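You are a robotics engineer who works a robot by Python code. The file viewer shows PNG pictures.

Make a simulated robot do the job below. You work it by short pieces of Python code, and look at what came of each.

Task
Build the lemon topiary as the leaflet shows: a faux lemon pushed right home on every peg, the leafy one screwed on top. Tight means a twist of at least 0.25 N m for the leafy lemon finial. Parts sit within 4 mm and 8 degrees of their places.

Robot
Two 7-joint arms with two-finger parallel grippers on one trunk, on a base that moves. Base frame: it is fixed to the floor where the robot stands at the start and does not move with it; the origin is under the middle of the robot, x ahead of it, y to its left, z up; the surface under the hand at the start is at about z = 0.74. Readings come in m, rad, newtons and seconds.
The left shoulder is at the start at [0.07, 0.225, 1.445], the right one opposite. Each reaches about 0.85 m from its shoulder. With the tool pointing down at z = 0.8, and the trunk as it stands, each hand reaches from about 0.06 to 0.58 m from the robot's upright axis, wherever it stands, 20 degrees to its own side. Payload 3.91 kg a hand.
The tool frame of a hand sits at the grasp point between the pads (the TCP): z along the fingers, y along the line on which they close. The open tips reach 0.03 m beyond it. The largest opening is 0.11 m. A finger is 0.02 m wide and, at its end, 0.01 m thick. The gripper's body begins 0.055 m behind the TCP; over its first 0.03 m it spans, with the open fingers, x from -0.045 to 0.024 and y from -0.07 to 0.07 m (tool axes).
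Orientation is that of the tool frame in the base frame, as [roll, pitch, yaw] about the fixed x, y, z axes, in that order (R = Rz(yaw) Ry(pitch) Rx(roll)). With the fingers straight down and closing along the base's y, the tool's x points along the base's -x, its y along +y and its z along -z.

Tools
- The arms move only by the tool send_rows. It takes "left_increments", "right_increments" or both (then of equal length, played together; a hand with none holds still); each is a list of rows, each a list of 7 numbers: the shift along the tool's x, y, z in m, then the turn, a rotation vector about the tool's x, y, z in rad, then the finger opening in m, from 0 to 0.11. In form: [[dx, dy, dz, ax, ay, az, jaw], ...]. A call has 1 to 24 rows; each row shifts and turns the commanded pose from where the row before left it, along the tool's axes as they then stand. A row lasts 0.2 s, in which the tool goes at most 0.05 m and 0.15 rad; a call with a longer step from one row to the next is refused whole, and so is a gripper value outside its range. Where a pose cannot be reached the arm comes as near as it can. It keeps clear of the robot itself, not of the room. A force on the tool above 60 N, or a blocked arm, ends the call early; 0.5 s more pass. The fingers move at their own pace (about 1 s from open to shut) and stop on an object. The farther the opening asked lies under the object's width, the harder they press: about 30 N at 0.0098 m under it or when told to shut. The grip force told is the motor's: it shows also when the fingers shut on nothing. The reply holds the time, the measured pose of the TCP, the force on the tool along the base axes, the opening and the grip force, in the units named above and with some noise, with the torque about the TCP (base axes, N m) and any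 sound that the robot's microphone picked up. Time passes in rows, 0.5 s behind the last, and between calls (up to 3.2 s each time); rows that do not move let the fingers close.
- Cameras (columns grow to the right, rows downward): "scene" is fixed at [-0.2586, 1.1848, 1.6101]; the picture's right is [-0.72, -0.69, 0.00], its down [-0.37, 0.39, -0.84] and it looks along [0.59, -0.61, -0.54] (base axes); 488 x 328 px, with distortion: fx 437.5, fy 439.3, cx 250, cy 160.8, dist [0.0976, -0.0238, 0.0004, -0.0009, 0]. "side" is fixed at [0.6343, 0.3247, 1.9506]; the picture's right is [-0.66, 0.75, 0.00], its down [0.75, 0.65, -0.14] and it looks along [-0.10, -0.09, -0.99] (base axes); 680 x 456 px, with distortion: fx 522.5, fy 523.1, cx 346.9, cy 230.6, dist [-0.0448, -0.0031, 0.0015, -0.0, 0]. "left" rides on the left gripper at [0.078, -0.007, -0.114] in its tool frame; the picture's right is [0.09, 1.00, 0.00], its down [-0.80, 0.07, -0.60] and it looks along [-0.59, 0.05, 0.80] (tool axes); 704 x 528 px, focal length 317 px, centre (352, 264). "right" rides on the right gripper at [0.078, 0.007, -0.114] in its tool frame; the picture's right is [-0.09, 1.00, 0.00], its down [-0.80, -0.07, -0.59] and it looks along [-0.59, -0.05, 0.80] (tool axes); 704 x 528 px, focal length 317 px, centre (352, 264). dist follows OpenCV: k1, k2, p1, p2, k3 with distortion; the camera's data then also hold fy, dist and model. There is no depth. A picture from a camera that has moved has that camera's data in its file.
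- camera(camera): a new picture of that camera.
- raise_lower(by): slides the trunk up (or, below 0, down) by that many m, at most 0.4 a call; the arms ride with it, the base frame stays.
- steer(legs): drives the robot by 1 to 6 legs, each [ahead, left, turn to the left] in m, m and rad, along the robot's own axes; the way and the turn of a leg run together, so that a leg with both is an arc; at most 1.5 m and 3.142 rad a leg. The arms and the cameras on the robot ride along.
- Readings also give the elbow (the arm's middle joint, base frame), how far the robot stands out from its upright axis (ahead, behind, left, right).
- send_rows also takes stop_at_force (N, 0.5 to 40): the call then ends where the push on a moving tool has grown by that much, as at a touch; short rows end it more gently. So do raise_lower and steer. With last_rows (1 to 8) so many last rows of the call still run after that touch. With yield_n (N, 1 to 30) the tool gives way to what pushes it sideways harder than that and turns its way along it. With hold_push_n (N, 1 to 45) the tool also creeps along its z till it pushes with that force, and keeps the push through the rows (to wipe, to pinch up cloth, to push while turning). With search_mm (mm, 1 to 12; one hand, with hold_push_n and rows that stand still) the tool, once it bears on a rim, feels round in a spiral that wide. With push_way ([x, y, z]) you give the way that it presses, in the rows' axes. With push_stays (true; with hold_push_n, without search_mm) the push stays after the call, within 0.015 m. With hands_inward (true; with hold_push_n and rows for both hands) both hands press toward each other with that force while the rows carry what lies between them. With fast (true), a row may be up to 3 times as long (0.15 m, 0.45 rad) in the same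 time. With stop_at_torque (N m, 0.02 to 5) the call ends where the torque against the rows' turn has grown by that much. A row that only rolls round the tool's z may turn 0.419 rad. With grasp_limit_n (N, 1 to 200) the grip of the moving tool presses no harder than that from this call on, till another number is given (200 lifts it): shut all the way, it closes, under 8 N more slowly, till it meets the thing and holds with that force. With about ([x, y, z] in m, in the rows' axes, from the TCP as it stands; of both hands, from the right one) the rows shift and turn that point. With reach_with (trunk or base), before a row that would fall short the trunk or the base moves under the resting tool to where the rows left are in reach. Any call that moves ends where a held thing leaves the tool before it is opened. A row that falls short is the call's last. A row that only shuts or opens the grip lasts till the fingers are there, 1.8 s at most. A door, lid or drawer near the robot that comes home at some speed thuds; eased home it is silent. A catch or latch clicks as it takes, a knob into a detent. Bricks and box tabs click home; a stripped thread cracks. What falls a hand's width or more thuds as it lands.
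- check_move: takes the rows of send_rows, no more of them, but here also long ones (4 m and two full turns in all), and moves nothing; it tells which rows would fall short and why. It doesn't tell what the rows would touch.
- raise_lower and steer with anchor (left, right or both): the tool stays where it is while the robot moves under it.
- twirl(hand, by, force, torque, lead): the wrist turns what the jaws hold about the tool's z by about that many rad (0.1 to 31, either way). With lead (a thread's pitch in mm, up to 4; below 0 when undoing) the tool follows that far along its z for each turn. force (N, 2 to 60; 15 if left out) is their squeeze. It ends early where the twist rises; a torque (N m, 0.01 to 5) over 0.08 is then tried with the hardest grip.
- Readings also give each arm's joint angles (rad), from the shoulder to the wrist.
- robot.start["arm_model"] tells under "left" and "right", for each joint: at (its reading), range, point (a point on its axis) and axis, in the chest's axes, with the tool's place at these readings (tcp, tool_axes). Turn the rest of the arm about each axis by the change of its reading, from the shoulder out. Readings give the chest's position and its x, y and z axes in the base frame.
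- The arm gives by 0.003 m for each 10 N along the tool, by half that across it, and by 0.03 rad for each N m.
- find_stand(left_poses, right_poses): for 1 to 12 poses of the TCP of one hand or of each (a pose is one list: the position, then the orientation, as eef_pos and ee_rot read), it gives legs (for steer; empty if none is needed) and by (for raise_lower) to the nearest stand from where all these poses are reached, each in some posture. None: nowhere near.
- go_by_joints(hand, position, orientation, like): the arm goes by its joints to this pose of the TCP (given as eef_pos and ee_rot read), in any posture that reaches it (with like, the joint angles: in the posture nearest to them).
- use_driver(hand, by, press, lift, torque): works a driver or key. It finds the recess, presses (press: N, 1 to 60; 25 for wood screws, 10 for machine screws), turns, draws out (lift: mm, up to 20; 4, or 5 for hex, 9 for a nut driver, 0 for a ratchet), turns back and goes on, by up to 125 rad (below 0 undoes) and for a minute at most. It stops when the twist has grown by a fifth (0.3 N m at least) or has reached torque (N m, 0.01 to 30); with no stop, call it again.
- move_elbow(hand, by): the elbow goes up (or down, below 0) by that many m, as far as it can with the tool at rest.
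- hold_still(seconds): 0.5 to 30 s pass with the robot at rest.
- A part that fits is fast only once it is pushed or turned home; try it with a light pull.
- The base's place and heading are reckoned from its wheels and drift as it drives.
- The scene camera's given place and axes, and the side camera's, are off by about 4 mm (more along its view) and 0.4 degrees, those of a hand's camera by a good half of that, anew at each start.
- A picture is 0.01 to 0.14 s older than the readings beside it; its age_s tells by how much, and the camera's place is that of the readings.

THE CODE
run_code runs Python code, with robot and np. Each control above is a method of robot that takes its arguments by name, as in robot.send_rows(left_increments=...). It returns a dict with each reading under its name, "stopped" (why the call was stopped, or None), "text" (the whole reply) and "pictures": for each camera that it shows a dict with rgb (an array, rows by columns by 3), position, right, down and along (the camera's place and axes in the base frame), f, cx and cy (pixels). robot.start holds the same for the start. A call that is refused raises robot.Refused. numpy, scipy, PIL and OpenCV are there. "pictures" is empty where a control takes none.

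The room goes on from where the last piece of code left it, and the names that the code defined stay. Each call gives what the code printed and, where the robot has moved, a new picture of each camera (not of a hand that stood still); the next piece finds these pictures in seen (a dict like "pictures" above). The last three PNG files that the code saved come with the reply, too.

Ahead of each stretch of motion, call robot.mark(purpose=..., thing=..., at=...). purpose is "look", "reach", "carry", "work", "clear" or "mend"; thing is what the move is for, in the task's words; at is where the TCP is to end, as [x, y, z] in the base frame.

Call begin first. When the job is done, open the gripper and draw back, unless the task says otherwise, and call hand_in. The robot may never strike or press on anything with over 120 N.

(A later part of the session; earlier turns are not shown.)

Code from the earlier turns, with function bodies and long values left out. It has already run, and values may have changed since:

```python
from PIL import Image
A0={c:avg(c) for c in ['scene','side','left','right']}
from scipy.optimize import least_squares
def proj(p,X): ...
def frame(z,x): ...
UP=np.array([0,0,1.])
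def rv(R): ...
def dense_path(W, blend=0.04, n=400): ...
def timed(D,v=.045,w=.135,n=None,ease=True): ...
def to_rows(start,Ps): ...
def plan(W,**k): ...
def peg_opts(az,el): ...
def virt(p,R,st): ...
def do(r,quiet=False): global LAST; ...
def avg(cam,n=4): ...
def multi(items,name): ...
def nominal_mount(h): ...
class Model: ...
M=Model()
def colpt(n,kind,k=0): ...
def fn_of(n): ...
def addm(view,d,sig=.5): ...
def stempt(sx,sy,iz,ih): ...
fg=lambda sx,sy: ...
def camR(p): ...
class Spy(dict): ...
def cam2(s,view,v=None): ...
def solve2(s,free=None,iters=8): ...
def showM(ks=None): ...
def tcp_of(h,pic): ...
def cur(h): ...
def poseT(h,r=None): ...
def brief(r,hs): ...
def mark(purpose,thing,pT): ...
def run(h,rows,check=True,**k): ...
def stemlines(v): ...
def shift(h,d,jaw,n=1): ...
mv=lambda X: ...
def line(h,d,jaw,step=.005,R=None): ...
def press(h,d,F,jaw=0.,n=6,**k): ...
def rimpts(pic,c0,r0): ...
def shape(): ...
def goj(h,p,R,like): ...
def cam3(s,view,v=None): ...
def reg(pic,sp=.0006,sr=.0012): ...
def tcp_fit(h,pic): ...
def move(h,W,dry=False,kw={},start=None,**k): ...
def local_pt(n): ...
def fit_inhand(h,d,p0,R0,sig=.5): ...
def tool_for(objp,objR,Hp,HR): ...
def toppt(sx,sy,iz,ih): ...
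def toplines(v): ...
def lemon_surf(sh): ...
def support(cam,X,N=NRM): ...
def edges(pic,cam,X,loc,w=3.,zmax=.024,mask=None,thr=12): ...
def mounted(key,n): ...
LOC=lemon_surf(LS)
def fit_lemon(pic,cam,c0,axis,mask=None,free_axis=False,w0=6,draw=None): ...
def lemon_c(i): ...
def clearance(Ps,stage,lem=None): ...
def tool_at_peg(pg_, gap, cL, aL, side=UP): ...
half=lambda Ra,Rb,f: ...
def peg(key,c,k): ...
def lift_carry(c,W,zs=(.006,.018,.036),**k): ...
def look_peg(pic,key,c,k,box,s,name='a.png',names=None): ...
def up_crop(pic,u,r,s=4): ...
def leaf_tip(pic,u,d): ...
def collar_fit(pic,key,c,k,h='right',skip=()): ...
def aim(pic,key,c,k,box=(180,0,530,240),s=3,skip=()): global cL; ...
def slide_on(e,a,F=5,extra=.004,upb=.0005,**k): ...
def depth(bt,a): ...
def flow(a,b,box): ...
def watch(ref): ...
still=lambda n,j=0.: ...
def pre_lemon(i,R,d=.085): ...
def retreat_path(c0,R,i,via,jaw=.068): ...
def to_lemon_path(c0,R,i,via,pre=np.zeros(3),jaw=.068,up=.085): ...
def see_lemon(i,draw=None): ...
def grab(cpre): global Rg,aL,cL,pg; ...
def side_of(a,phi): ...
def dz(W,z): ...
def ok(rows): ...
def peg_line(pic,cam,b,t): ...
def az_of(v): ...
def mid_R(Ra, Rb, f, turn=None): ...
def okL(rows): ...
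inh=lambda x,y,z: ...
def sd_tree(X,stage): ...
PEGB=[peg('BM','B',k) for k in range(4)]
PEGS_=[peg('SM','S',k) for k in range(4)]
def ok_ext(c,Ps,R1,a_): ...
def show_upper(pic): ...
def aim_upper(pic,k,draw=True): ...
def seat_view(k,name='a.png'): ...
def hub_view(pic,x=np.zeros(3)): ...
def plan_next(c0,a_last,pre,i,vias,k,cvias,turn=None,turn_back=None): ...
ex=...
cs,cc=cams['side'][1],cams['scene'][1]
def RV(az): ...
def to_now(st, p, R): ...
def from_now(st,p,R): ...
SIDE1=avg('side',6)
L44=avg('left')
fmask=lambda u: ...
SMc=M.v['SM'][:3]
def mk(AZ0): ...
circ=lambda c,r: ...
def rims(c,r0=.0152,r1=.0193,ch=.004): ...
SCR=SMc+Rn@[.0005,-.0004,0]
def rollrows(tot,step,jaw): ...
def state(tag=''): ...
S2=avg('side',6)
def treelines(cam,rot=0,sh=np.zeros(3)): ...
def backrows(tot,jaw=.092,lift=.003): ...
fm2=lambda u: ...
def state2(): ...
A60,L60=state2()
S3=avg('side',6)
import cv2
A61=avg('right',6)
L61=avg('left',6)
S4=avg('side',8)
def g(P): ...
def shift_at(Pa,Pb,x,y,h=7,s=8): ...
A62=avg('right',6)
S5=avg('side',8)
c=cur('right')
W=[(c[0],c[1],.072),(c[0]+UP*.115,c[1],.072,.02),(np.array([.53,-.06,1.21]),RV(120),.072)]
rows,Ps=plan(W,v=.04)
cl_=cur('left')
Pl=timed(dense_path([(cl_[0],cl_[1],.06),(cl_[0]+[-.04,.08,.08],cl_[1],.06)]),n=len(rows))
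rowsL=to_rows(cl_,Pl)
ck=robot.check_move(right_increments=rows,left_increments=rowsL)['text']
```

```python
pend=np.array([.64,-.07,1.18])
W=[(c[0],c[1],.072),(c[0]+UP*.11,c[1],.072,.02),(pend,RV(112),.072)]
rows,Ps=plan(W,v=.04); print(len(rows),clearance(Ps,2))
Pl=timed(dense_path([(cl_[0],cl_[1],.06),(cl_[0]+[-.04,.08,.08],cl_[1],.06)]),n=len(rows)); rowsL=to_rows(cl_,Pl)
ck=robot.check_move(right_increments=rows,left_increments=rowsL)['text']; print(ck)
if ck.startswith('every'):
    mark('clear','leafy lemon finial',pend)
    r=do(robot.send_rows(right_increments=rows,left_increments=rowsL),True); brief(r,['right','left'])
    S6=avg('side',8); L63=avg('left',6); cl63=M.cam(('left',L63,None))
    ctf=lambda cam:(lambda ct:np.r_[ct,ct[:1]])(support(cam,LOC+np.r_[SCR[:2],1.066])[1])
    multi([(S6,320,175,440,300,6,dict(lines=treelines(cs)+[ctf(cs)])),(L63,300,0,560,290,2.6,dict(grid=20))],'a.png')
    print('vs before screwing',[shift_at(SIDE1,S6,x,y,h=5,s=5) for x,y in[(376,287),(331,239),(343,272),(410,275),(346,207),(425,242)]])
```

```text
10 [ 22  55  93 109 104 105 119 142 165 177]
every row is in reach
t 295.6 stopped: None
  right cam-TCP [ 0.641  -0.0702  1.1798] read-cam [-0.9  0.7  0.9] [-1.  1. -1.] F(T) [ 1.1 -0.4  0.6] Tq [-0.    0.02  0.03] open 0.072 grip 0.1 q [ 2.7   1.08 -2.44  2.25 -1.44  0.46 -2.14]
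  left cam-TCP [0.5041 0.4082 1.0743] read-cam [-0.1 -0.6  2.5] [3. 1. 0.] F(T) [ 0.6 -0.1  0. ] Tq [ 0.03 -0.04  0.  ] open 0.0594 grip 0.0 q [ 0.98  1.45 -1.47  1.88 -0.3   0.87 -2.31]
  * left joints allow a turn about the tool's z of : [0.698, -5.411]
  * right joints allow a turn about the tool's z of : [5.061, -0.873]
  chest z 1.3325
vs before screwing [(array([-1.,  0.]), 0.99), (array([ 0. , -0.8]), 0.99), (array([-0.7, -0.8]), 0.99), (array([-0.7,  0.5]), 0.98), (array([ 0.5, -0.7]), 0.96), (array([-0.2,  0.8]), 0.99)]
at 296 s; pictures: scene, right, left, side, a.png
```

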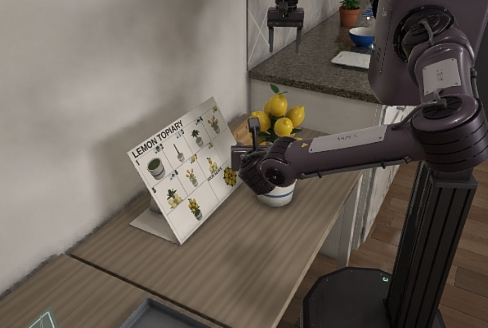

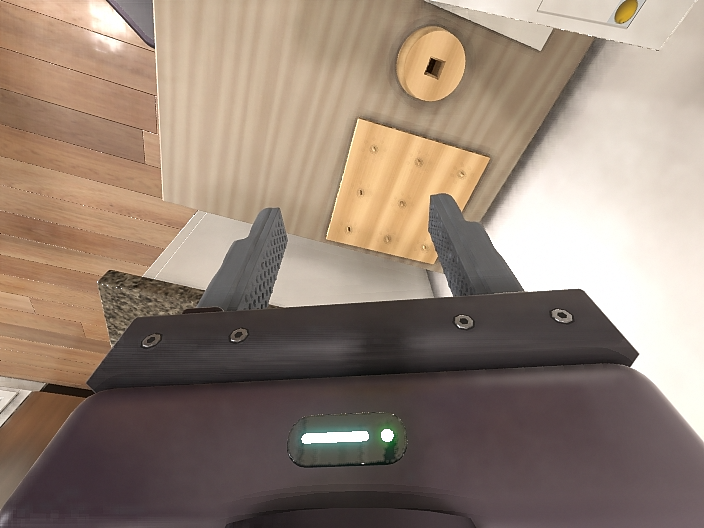

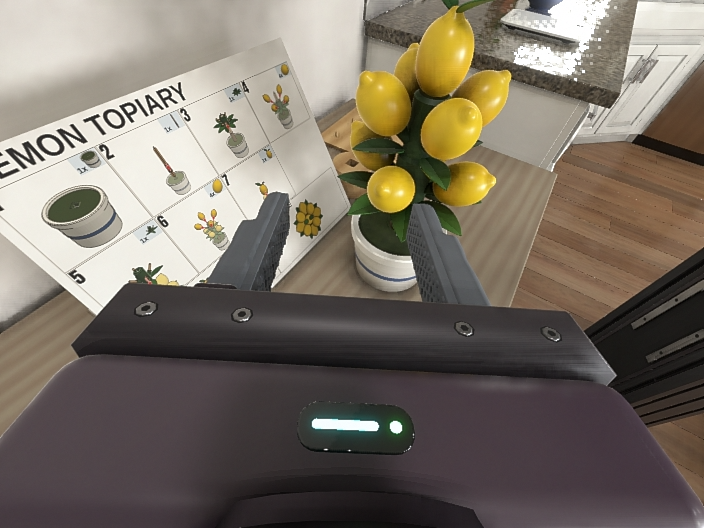

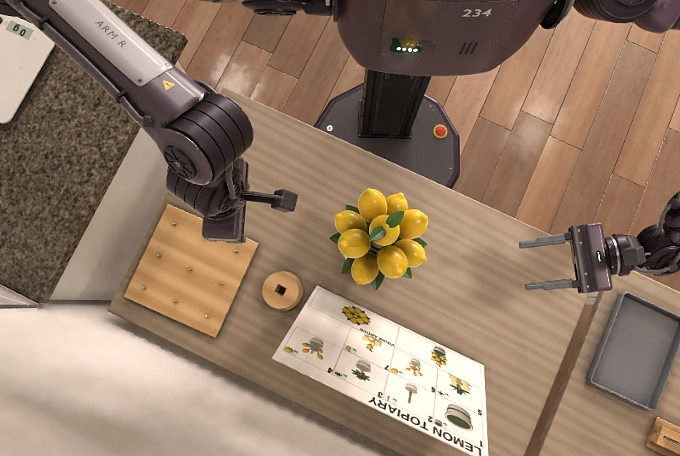

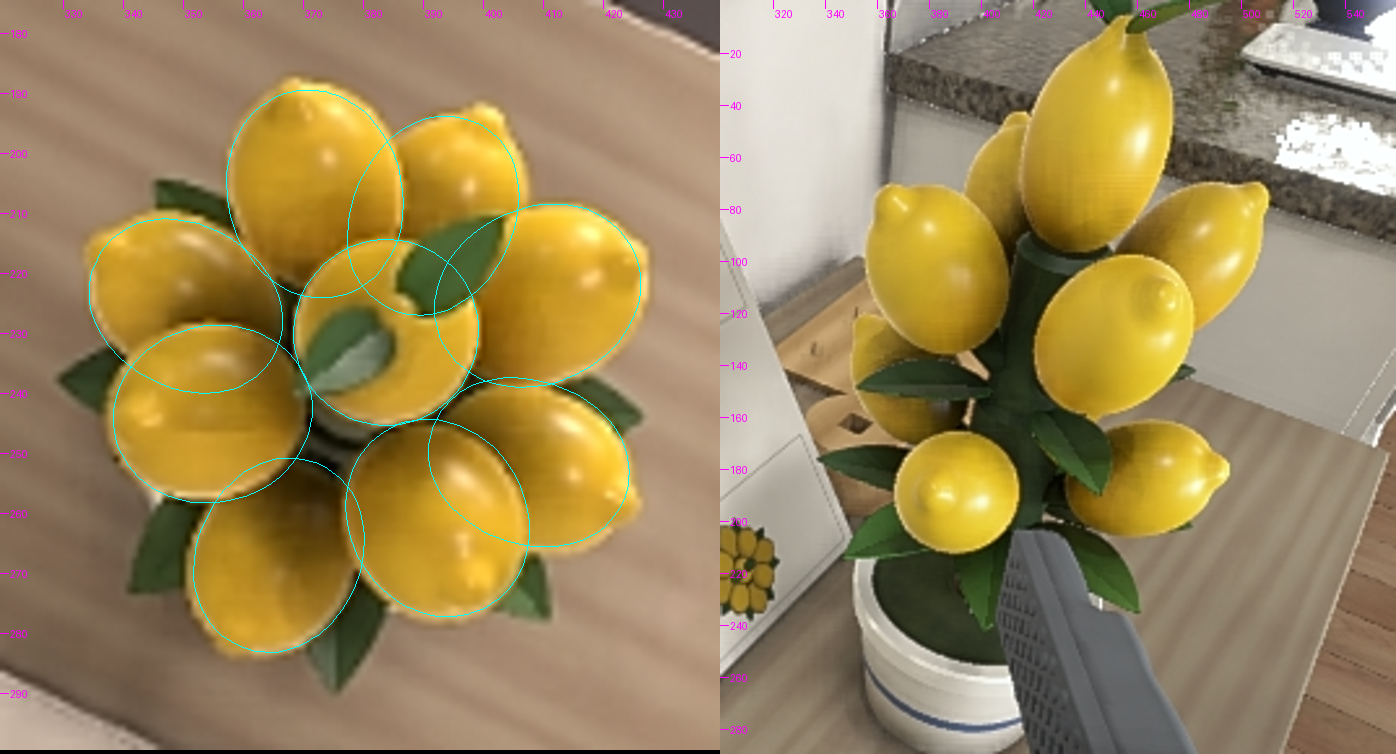

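```python
multi([(L44,395,70,495,150,7,dict(gamma=.5,grid=0)),(L44,430,150,510,210,7,dict(gamma=.5,grid=0))],'a.png')
o=Image.new('RGB',(1360,456)); o.paste(Image.fromarray(A0['side']['rgb'].astype(np.uint8)),(0,0)); o.paste(Image.fromarray(S6['rgb'].astype(np.uint8)),(680,0)); o.save('b.png')
print('start vs end, side px: leaflet',shift_at(A0['side'],S6,440,405),'tray corner',shift_at(A0['side'],S6,219,333,h=5),'grey tray',shift_at(A0['side'],S6,590,381,h=5))
for nm,PG in(('upper',PEGS_),('lower',PEGB)):
    for k in range(4):
        b,t,a_=PG[k]; o_=np.r_[SMc[:2],0]; Rz=ex([0,0,np.radians(-1.)]); b2=Rz@(b-o_)+o_; a2=Rz@a_
        c=b2+a2*.032; Rl=frame(a2,[.3,.9,.1]); uc=proj(cs,c)[0]; out=proj(cs,c+a2*.02)[0]-uc; out/=np.linalg.norm(out)
        e_,n_=edges(S6,cs,LOC@Rl.T+c,LOC,w=3,mask=lambda u:(u-uc)@out>2)
        if len(e_)>3:
            f=lambda x:(e_*n_).sum(1)-support(cs,LOC@Rl.T+c+a2*x[0],n_)[0]
            s_=least_squares(f,[0.],loss='soft_l1',f_scale=.3,x_scale=.001); print(nm,k,'off along peg %.1f mm'%(s_.x[0]*1e3),len(e_))
```

```text
start vs end, side px: leaflet (array([0., 0.]), 0.99) tray corner (array([-0.3, -0.7]), 0.92) grey tray (array([0., 0.]), 0.99)
upper 0 off along peg 1.6 mm 20
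upper 1 off along peg 1.7 mm 14
upper 2 off along peg 1.8 mm 16
upper 3 off along peg 2.9 mm 24
lower 0 off along peg 2.7 mm 16
lower 1 off along peg 0.5 mm 13
lower 2 off along peg 1.5 mm 8
lower 3 off along peg 1.3 mm 11
at 296 s; pictures: a.png, b.png
```

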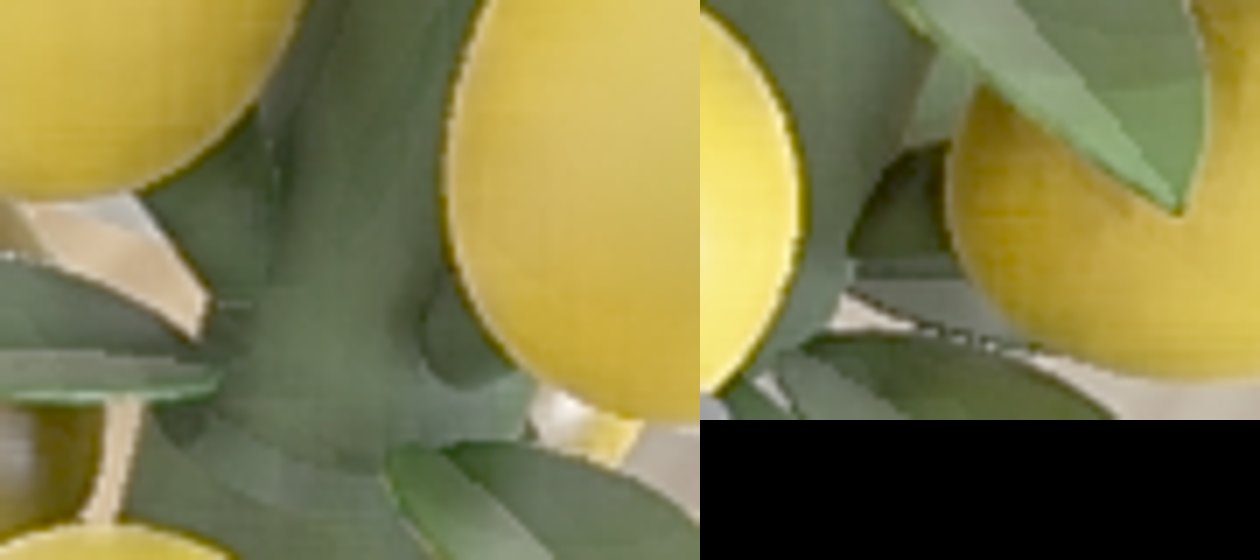

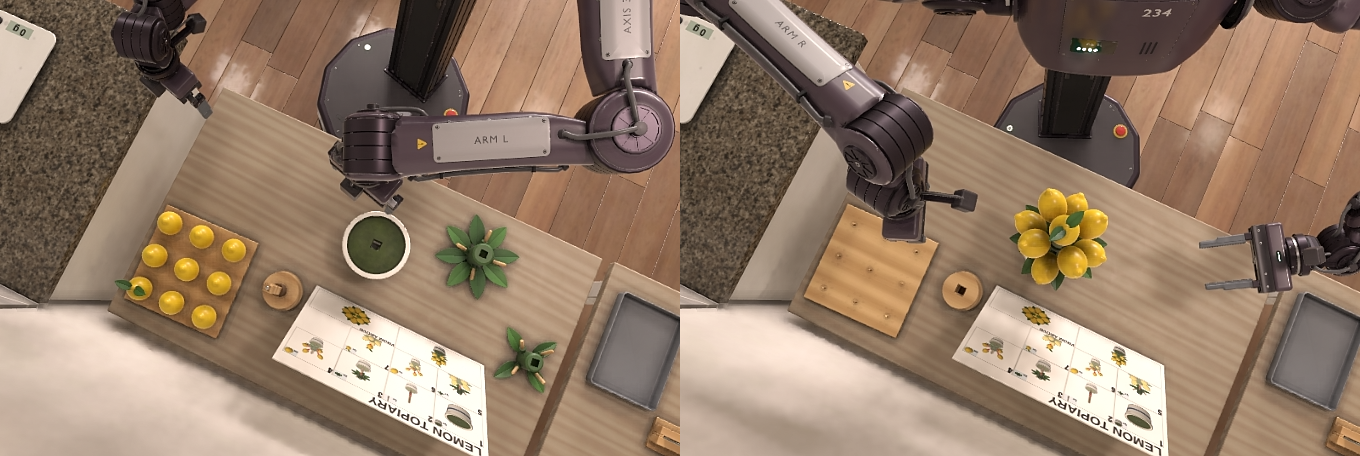

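Request:
hand_in()

```text
Handed in.
```

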